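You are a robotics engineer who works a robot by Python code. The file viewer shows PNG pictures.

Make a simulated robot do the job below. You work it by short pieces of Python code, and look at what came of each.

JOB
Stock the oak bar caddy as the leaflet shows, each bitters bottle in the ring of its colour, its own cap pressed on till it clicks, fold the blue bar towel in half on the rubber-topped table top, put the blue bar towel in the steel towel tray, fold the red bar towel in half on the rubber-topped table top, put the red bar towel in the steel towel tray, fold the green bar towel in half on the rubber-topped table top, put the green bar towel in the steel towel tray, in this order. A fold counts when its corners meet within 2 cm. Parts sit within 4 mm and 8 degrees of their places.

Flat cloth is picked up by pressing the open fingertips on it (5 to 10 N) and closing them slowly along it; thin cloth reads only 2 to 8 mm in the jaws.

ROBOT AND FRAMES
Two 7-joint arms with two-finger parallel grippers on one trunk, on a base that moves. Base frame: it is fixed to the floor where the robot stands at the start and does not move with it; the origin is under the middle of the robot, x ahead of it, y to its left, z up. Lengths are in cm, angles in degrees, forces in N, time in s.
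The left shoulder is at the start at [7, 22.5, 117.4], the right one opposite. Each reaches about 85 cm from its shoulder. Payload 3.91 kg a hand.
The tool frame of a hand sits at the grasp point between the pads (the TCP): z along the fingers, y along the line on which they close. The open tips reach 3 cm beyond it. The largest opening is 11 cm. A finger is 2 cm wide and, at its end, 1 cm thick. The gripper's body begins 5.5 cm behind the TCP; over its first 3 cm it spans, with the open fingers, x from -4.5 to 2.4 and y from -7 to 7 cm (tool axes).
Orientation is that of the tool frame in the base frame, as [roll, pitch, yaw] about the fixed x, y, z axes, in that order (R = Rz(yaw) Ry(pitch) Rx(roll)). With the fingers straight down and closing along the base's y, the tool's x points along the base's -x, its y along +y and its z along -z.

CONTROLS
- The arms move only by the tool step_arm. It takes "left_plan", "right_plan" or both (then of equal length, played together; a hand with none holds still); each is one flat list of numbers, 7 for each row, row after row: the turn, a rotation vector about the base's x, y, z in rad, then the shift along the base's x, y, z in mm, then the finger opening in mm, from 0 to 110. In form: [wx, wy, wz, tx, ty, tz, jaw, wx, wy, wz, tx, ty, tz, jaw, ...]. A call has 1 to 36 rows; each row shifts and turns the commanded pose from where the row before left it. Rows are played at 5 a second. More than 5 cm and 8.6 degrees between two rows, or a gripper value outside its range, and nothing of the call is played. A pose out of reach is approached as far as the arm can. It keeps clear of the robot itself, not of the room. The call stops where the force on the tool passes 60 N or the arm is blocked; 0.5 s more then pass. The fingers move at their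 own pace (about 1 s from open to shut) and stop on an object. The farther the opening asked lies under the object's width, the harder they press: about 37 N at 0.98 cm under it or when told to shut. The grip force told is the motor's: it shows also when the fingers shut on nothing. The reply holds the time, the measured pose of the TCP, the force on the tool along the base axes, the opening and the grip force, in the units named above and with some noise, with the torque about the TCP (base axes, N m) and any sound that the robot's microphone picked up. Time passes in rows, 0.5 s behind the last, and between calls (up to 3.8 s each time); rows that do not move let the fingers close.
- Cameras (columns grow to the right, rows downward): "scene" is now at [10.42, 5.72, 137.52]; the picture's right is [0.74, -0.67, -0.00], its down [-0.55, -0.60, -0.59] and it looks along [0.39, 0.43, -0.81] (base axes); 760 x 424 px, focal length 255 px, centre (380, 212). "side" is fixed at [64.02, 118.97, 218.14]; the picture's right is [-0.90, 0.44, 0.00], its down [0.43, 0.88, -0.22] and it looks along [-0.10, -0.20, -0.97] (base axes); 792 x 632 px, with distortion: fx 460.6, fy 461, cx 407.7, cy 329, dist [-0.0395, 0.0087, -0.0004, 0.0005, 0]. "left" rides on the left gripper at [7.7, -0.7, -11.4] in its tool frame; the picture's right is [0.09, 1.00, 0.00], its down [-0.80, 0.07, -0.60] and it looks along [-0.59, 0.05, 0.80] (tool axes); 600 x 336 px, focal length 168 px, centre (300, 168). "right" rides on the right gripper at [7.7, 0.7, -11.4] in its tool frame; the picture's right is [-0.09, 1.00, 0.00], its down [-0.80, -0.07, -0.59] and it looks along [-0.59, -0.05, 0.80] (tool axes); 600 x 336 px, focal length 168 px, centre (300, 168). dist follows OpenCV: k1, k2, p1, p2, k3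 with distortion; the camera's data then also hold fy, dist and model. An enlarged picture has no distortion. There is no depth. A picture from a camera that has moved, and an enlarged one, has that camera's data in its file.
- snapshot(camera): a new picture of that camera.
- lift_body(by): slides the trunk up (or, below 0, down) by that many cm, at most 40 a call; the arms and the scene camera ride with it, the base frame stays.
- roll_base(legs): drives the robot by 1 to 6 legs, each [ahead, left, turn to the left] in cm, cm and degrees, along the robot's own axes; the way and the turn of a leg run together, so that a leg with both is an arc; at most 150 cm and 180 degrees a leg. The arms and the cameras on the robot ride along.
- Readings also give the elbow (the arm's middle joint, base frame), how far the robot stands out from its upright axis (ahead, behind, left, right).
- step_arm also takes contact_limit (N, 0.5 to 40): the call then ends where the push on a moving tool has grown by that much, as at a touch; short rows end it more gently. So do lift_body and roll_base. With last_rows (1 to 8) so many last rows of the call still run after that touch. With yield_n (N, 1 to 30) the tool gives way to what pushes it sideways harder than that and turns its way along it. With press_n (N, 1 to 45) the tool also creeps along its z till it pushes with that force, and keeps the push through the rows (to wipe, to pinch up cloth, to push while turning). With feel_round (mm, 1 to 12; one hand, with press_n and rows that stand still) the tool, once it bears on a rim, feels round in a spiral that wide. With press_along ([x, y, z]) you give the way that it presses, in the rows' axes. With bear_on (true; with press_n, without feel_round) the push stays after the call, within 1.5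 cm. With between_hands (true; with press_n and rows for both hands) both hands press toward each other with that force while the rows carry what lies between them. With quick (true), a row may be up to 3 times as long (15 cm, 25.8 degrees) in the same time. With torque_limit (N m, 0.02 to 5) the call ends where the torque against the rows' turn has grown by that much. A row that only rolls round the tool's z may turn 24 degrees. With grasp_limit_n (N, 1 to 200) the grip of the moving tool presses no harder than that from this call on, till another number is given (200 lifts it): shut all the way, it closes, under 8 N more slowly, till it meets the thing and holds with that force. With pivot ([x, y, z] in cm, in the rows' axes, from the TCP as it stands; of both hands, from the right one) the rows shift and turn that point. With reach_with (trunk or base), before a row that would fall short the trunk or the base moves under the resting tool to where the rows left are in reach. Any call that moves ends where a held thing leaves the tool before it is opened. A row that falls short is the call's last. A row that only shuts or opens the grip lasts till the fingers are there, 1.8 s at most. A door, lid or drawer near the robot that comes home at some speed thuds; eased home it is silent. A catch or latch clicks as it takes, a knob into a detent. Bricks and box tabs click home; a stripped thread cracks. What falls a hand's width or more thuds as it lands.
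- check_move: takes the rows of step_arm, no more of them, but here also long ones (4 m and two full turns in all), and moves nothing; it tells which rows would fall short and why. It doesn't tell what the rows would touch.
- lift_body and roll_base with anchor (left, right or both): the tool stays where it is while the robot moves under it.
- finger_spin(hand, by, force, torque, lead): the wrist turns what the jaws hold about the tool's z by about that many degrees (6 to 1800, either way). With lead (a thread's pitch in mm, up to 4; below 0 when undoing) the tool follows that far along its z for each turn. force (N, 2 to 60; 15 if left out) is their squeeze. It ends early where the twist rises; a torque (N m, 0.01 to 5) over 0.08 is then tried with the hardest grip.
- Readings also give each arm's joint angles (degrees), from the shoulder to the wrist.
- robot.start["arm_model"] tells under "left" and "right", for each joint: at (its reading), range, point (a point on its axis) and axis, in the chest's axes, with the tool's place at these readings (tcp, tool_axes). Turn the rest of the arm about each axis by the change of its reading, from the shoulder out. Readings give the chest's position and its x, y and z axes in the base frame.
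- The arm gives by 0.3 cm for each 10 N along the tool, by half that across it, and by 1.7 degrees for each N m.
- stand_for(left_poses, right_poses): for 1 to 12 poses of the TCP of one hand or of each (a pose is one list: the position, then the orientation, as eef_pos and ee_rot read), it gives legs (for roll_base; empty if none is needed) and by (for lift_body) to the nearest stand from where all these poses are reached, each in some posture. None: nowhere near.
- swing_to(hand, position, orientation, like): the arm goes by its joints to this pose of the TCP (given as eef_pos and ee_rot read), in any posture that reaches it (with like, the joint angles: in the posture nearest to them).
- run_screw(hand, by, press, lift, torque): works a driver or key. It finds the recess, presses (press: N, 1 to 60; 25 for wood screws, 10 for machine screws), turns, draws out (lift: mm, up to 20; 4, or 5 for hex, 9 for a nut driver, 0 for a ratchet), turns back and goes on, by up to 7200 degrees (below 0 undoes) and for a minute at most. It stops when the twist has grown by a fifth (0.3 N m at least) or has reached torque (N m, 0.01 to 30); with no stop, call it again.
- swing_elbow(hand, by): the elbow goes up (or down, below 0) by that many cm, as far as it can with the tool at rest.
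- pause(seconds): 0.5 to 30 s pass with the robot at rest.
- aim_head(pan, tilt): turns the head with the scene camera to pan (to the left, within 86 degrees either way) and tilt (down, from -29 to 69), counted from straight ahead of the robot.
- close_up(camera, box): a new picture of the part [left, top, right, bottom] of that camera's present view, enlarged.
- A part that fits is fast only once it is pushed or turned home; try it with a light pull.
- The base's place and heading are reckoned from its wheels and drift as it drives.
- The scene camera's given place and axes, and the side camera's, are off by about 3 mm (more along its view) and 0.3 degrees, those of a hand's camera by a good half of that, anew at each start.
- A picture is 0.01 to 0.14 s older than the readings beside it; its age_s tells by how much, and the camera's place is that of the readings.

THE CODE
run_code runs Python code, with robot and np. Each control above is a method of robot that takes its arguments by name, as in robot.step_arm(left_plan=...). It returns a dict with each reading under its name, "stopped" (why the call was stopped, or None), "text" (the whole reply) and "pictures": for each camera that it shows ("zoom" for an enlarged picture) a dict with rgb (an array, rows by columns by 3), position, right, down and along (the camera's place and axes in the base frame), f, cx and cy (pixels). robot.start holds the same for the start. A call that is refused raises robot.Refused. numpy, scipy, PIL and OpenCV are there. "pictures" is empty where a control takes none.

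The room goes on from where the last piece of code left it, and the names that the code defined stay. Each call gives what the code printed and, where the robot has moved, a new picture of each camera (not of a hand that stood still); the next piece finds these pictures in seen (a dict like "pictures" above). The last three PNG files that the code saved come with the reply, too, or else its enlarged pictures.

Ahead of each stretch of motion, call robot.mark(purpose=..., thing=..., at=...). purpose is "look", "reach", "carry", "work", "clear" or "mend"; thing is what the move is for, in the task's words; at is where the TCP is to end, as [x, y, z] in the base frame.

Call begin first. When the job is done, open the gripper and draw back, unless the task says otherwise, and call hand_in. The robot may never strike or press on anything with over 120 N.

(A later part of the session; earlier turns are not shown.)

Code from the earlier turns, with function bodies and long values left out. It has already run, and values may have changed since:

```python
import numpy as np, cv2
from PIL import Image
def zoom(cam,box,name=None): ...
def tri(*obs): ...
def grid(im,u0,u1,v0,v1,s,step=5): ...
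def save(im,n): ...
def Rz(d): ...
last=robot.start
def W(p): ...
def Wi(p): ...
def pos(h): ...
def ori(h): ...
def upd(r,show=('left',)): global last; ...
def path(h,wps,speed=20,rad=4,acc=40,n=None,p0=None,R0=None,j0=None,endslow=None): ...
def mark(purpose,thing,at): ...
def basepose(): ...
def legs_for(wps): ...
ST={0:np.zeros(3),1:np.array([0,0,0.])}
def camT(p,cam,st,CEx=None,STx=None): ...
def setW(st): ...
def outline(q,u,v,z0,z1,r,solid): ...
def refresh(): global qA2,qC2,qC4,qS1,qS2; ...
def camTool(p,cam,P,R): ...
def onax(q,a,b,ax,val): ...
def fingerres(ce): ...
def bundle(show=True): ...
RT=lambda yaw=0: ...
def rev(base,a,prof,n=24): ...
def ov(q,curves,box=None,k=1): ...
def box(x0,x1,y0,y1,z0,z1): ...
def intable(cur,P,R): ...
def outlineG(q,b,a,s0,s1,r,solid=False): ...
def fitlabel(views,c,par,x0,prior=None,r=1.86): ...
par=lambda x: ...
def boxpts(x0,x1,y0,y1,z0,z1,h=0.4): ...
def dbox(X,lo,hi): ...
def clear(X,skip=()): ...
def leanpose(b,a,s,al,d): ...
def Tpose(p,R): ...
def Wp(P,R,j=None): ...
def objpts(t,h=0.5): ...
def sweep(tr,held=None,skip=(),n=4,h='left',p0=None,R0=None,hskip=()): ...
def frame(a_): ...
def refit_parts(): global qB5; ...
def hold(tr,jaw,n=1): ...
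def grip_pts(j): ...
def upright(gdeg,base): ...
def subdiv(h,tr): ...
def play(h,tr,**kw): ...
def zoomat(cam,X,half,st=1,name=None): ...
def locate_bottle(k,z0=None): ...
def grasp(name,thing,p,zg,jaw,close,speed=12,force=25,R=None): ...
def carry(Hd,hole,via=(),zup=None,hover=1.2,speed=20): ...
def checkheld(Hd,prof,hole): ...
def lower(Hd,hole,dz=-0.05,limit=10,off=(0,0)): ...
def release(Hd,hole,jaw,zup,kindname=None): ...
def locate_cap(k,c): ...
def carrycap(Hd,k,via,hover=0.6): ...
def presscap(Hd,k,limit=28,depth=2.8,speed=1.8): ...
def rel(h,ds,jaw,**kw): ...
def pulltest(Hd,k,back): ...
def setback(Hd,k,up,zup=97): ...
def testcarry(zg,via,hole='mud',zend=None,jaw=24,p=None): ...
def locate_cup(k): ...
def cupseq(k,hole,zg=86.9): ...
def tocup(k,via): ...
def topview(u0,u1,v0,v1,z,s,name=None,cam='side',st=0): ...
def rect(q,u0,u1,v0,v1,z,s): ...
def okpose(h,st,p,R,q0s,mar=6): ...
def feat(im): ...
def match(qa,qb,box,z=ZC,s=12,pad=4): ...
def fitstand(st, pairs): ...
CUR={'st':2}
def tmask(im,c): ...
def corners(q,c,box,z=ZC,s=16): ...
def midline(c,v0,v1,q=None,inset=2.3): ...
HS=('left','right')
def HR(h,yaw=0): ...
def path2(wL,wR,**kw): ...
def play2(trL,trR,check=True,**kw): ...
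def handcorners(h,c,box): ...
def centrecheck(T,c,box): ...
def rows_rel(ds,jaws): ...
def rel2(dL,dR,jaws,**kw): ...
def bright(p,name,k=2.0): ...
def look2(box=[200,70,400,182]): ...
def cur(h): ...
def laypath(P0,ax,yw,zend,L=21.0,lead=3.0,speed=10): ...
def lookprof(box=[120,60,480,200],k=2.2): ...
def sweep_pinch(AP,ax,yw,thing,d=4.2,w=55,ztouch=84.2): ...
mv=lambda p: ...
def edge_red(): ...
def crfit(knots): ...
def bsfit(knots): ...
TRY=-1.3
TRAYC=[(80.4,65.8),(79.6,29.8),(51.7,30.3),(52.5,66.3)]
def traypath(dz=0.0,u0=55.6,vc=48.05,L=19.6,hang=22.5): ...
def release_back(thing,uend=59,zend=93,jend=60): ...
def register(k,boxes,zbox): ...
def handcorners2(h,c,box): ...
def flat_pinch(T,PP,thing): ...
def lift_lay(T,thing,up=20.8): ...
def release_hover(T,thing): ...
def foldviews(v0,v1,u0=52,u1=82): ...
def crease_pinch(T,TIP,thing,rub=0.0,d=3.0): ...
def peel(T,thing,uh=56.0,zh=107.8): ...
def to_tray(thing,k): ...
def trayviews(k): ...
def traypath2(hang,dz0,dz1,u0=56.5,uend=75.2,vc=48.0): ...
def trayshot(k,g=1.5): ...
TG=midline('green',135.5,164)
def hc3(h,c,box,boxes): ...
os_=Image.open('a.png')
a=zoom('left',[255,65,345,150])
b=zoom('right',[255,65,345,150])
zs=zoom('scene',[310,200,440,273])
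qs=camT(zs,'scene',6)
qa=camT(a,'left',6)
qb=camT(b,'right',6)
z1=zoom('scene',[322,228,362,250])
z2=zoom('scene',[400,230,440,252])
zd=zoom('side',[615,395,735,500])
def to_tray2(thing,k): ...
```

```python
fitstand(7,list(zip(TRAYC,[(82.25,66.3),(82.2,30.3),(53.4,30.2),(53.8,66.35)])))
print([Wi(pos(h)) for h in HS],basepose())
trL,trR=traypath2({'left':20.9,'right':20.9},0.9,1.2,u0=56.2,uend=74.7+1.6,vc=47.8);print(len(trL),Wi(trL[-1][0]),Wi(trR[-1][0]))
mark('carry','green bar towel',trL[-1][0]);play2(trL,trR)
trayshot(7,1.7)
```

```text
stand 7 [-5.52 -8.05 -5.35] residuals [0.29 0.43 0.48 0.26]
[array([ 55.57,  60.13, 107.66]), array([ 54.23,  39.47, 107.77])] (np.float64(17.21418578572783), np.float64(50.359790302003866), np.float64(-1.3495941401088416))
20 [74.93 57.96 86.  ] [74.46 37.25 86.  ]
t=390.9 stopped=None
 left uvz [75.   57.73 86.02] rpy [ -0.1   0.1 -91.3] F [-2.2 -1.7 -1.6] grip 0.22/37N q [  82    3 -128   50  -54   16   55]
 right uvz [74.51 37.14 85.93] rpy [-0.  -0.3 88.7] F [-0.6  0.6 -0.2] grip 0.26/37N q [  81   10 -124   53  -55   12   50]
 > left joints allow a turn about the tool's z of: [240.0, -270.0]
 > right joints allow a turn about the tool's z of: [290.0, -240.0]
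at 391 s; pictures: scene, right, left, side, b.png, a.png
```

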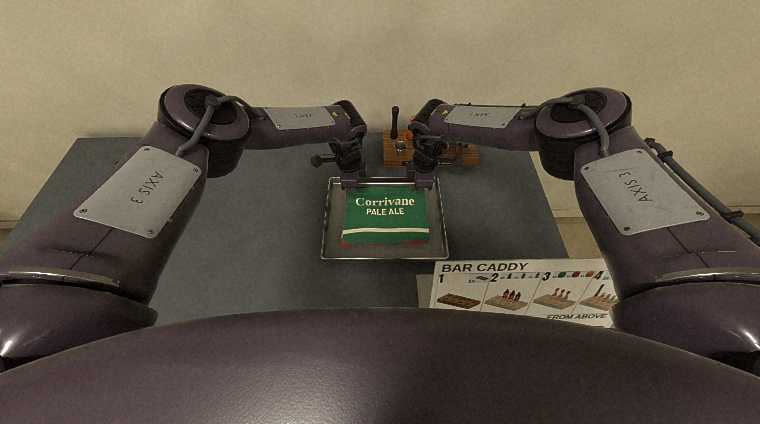

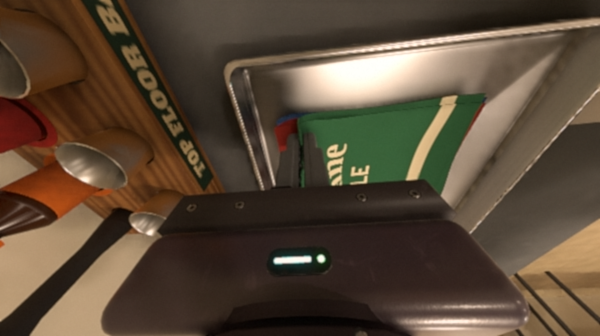

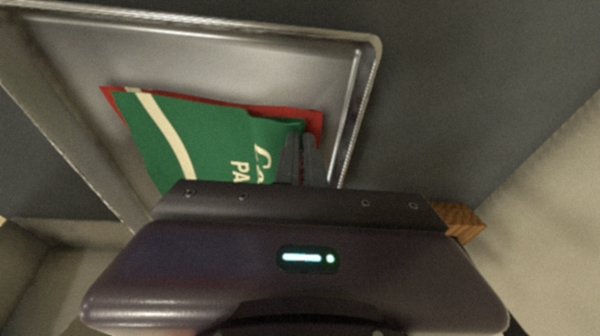

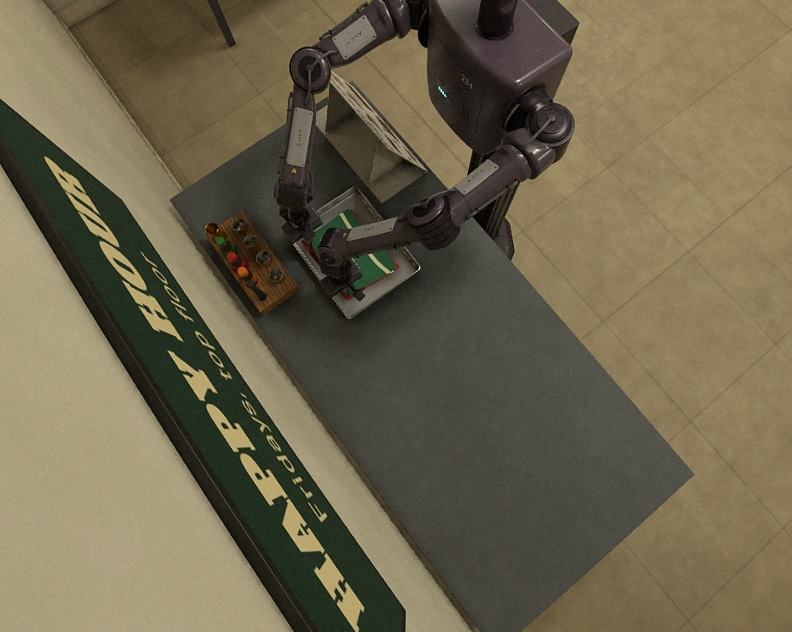

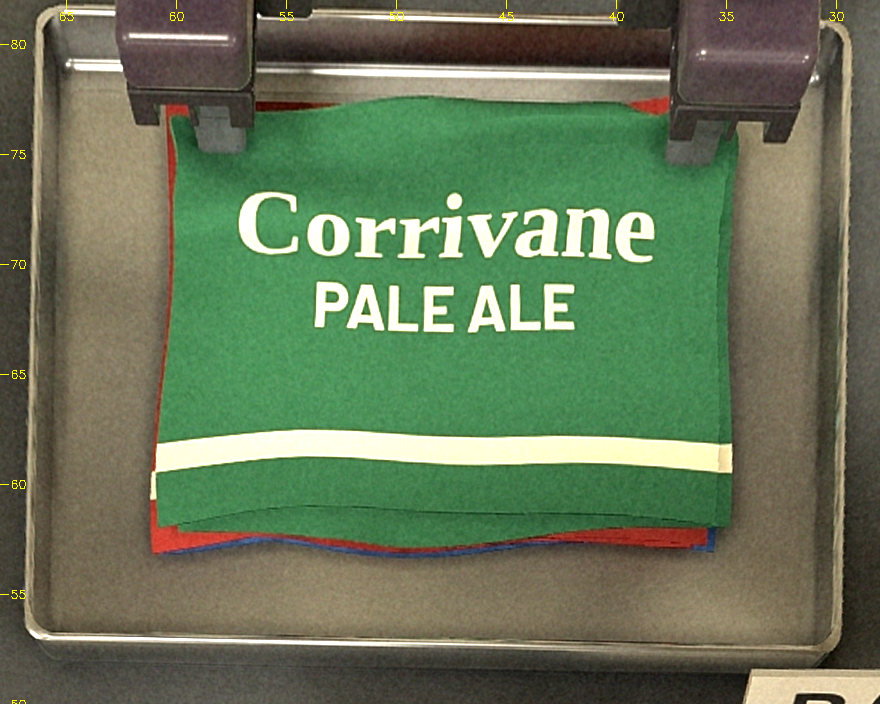

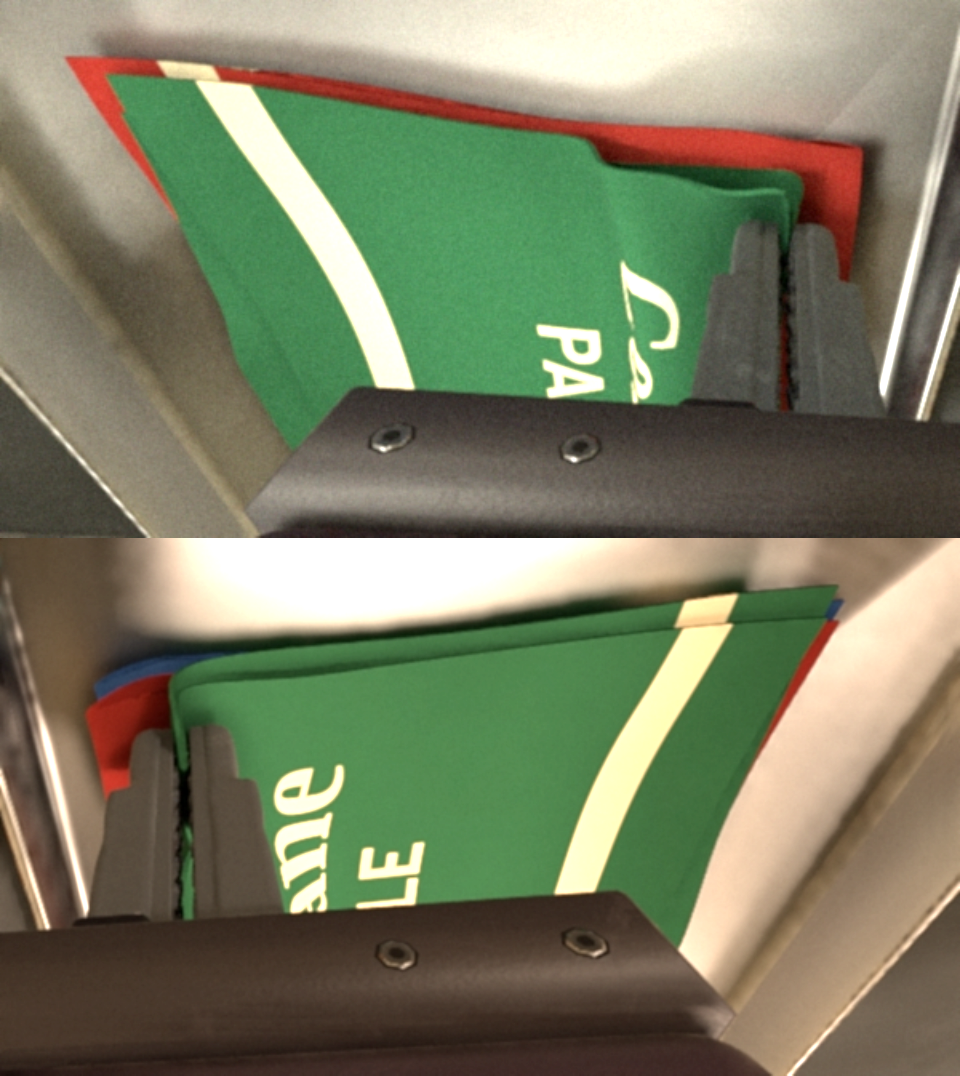

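```python
out={}
for h in HS:
    p=Wi(pos(h));sg=1 if h=='left' else -1
    out[h]=[(pos(h),ori(h),26.)]*3+path(h,[Wp(p+[0,0,6],HR(h,TRY),30),Wp([62,p[1]+sg*11,103],HR(h,TRY),60)],speed=16,acc=22,rad=3.5,j0=26,n=12)
mark('clear','green bar towel',out['left'][-1][0]);play2(out['left'],out['right'])
qs=camT(zoom('scene',[305,165,460,270]),'scene',7)
save(grid(np.clip(rect(qs,50,82,28,68,81.5,22)*1.7,0,255).astype(np.uint8),50,82,28,68,22),'b.png')
zd=zoom('side',[195,180,425,330]);save(np.clip(zd['rgb']*1.5,0,255).astype(np.uint8),'c.png')
zc=zoom('scene',[365,95,495,175]);save(np.clip(zc['rgb']*1.6,0,255).astype(np.uint8),'a.png')
```

```text
t=395.5 stopped=None
 left uvz [ 62.02  68.76 102.99] rpy [  0.   -0.1 -91.3] F [-2.   1.3  0.1] grip 6.03/0N q [ 107   44 -119  111  -70    5   65]
 right uvz [ 62.    26.18 103.02] rpy [ 0.3  0.1 88.7] F [-0.3 -0.7  0.4] grip 6.05/0N q [ 107   49 -119  109  -71    5   57]
 > left joints allow a turn about the tool's z of: [240.0, -110.0]
 > right joints allow a turn about the tool's z of: [120.0, -230.0]
at 396 s; pictures: scene, right, left, side, b.png, c.png, a.png
```

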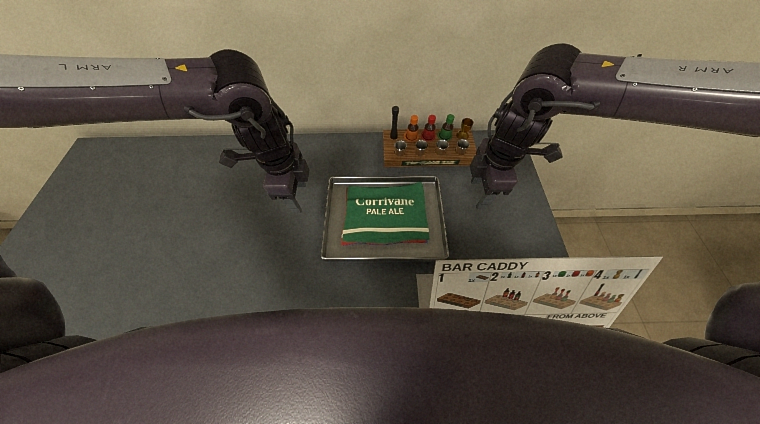

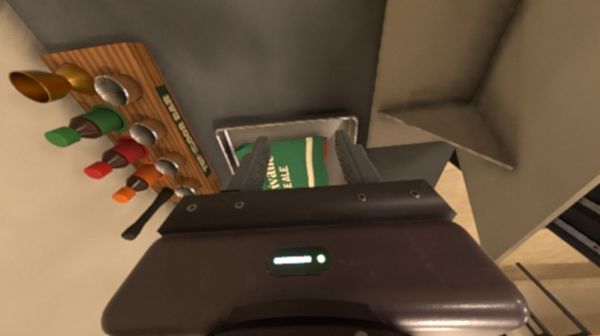

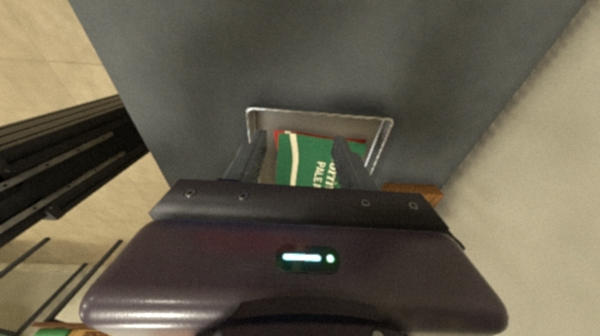

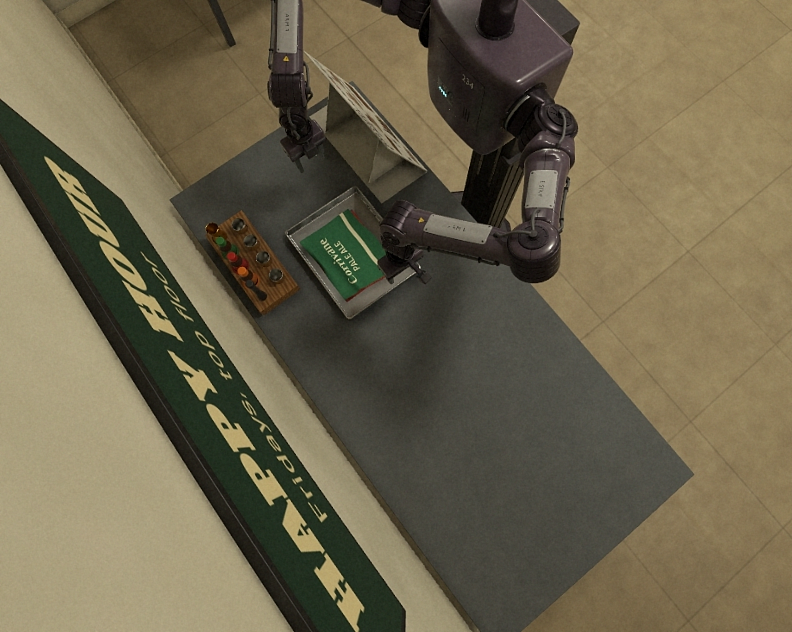

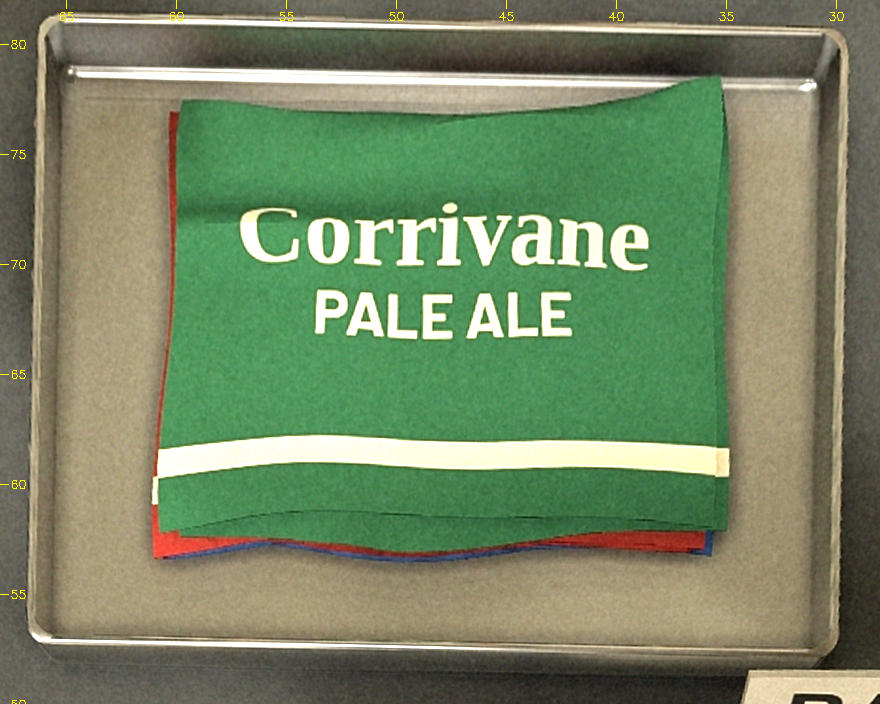

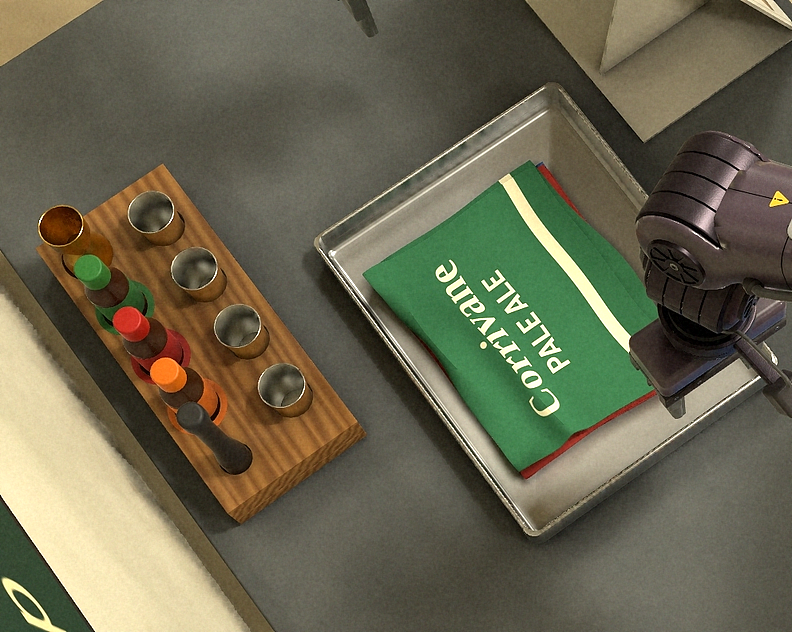

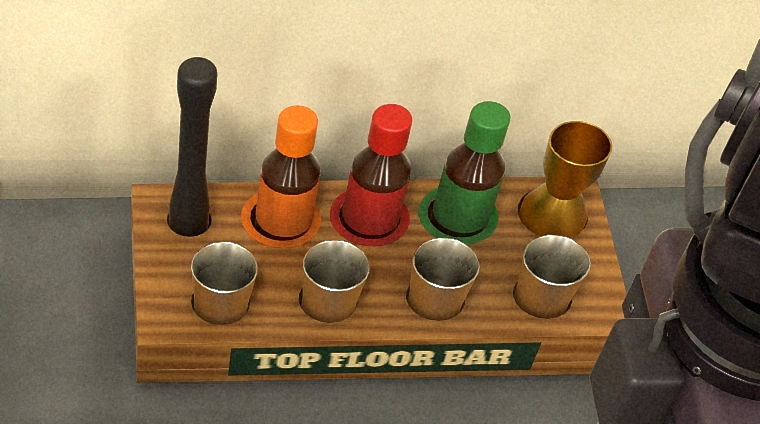

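```python
zs=zoom('scene',[335,175,440,250]);zd=zoom('side',[295,200,405,305])
save(np.clip(zs['rgb']*1.8,0,255).astype(np.uint8),'a.png');save(np.clip(zd['rgb']*1.7,0,255).astype(np.uint8),'b.png')
zl=zoom('left',[262,115,382,182]);zr=zoom('right',[222,120,342,187])
save(np.clip(np.vstack([cv2.resize(x['rgb'],None,fx=1.4,fy=1.4) for x in (zl,zr)])*1.7,0,255).astype(np.uint8),'c.png')
```

```text
at 396 s; pictures: a.png, b.png, c.png
```

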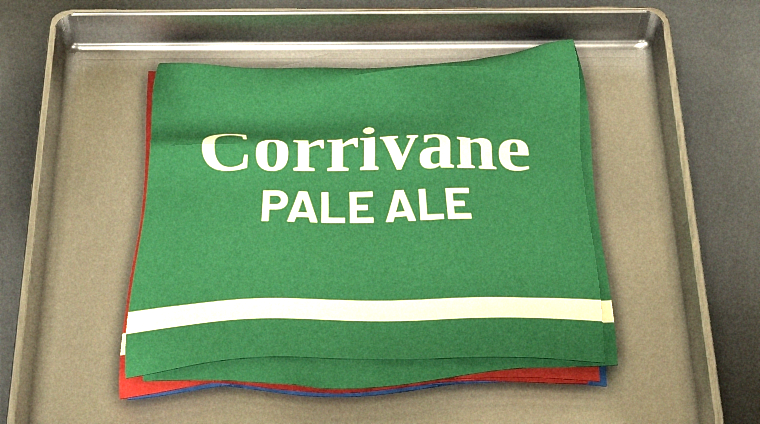

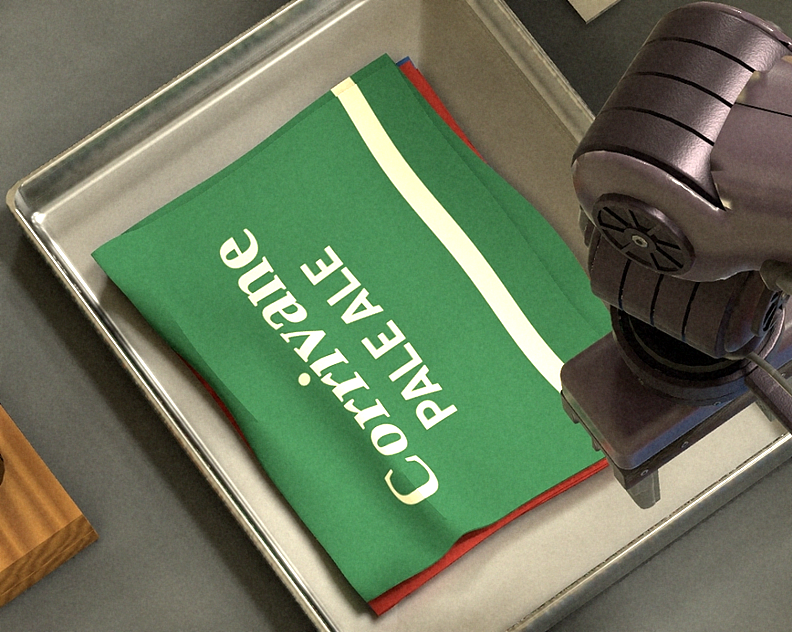

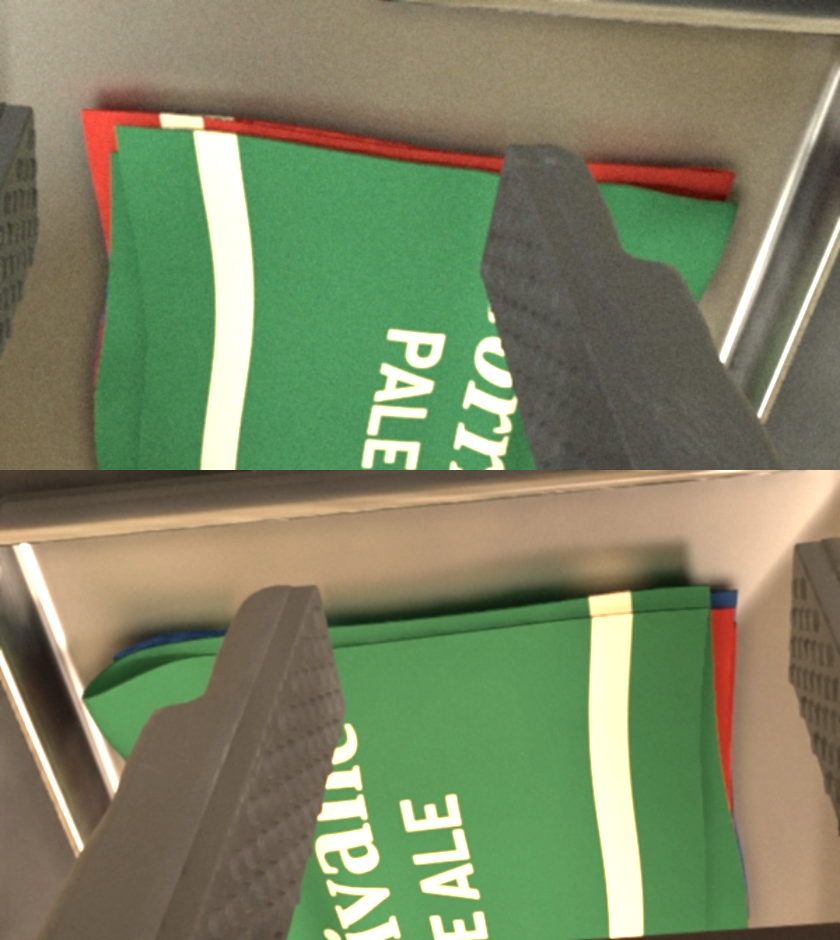

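```python
qs=camT(zs,'scene',7);qd=camT(zd,'side',0);ql=camT(zl,'left',7);qr=camT(zr,'right',7)
print('fold R',tri((qs,574,40),(qd,92,254)),'fold L',tri((qs,159,63),(qd,369,602)))
print('ridge',tri((qs,220,134),(qd,395,505)))
print('top L',tri((qs,125,376),(ql,116/1.4,126/1.4)),'bot L',tri((qs,144,381),(ql,112/1.4,153/1.4)))
print('top R',tri((qs,606,364),(qr,710/1.4,(607-470)/1.4)),'bot R',tri((qs,618,365),(qr,709/1.4,(587-470)/1.4)))
print('rim',tri((qs,657,10),(qd,9,197)))
```

```text
fold R (array([77.76, 35.48, 82.45]), [0.09, 0.09]) fold L (array([77.39, 59.71, 81.52]), [0.04, 0.04])
ridge (array([73.09, 56.06, 80.59]), [0.06, 0.06])
top L (array([57.98, 60.79, 81.29]), [0.02, 0.02]) bot L (array([57.79, 59.79, 81.06]), [0.05, 0.05])
top R (array([57.82, 35.55, 81.68]), [0.07, 0.07]) bot R (array([57.81, 34.91, 81.57]), [0.06, 0.06])
rim (array([79.4 , 30.48, 83.02]), [0.03, 0.03])
at 396 s; pictures: none, as the robot has not moved
```

Request:
hand_in()

```text
Handed in.
```

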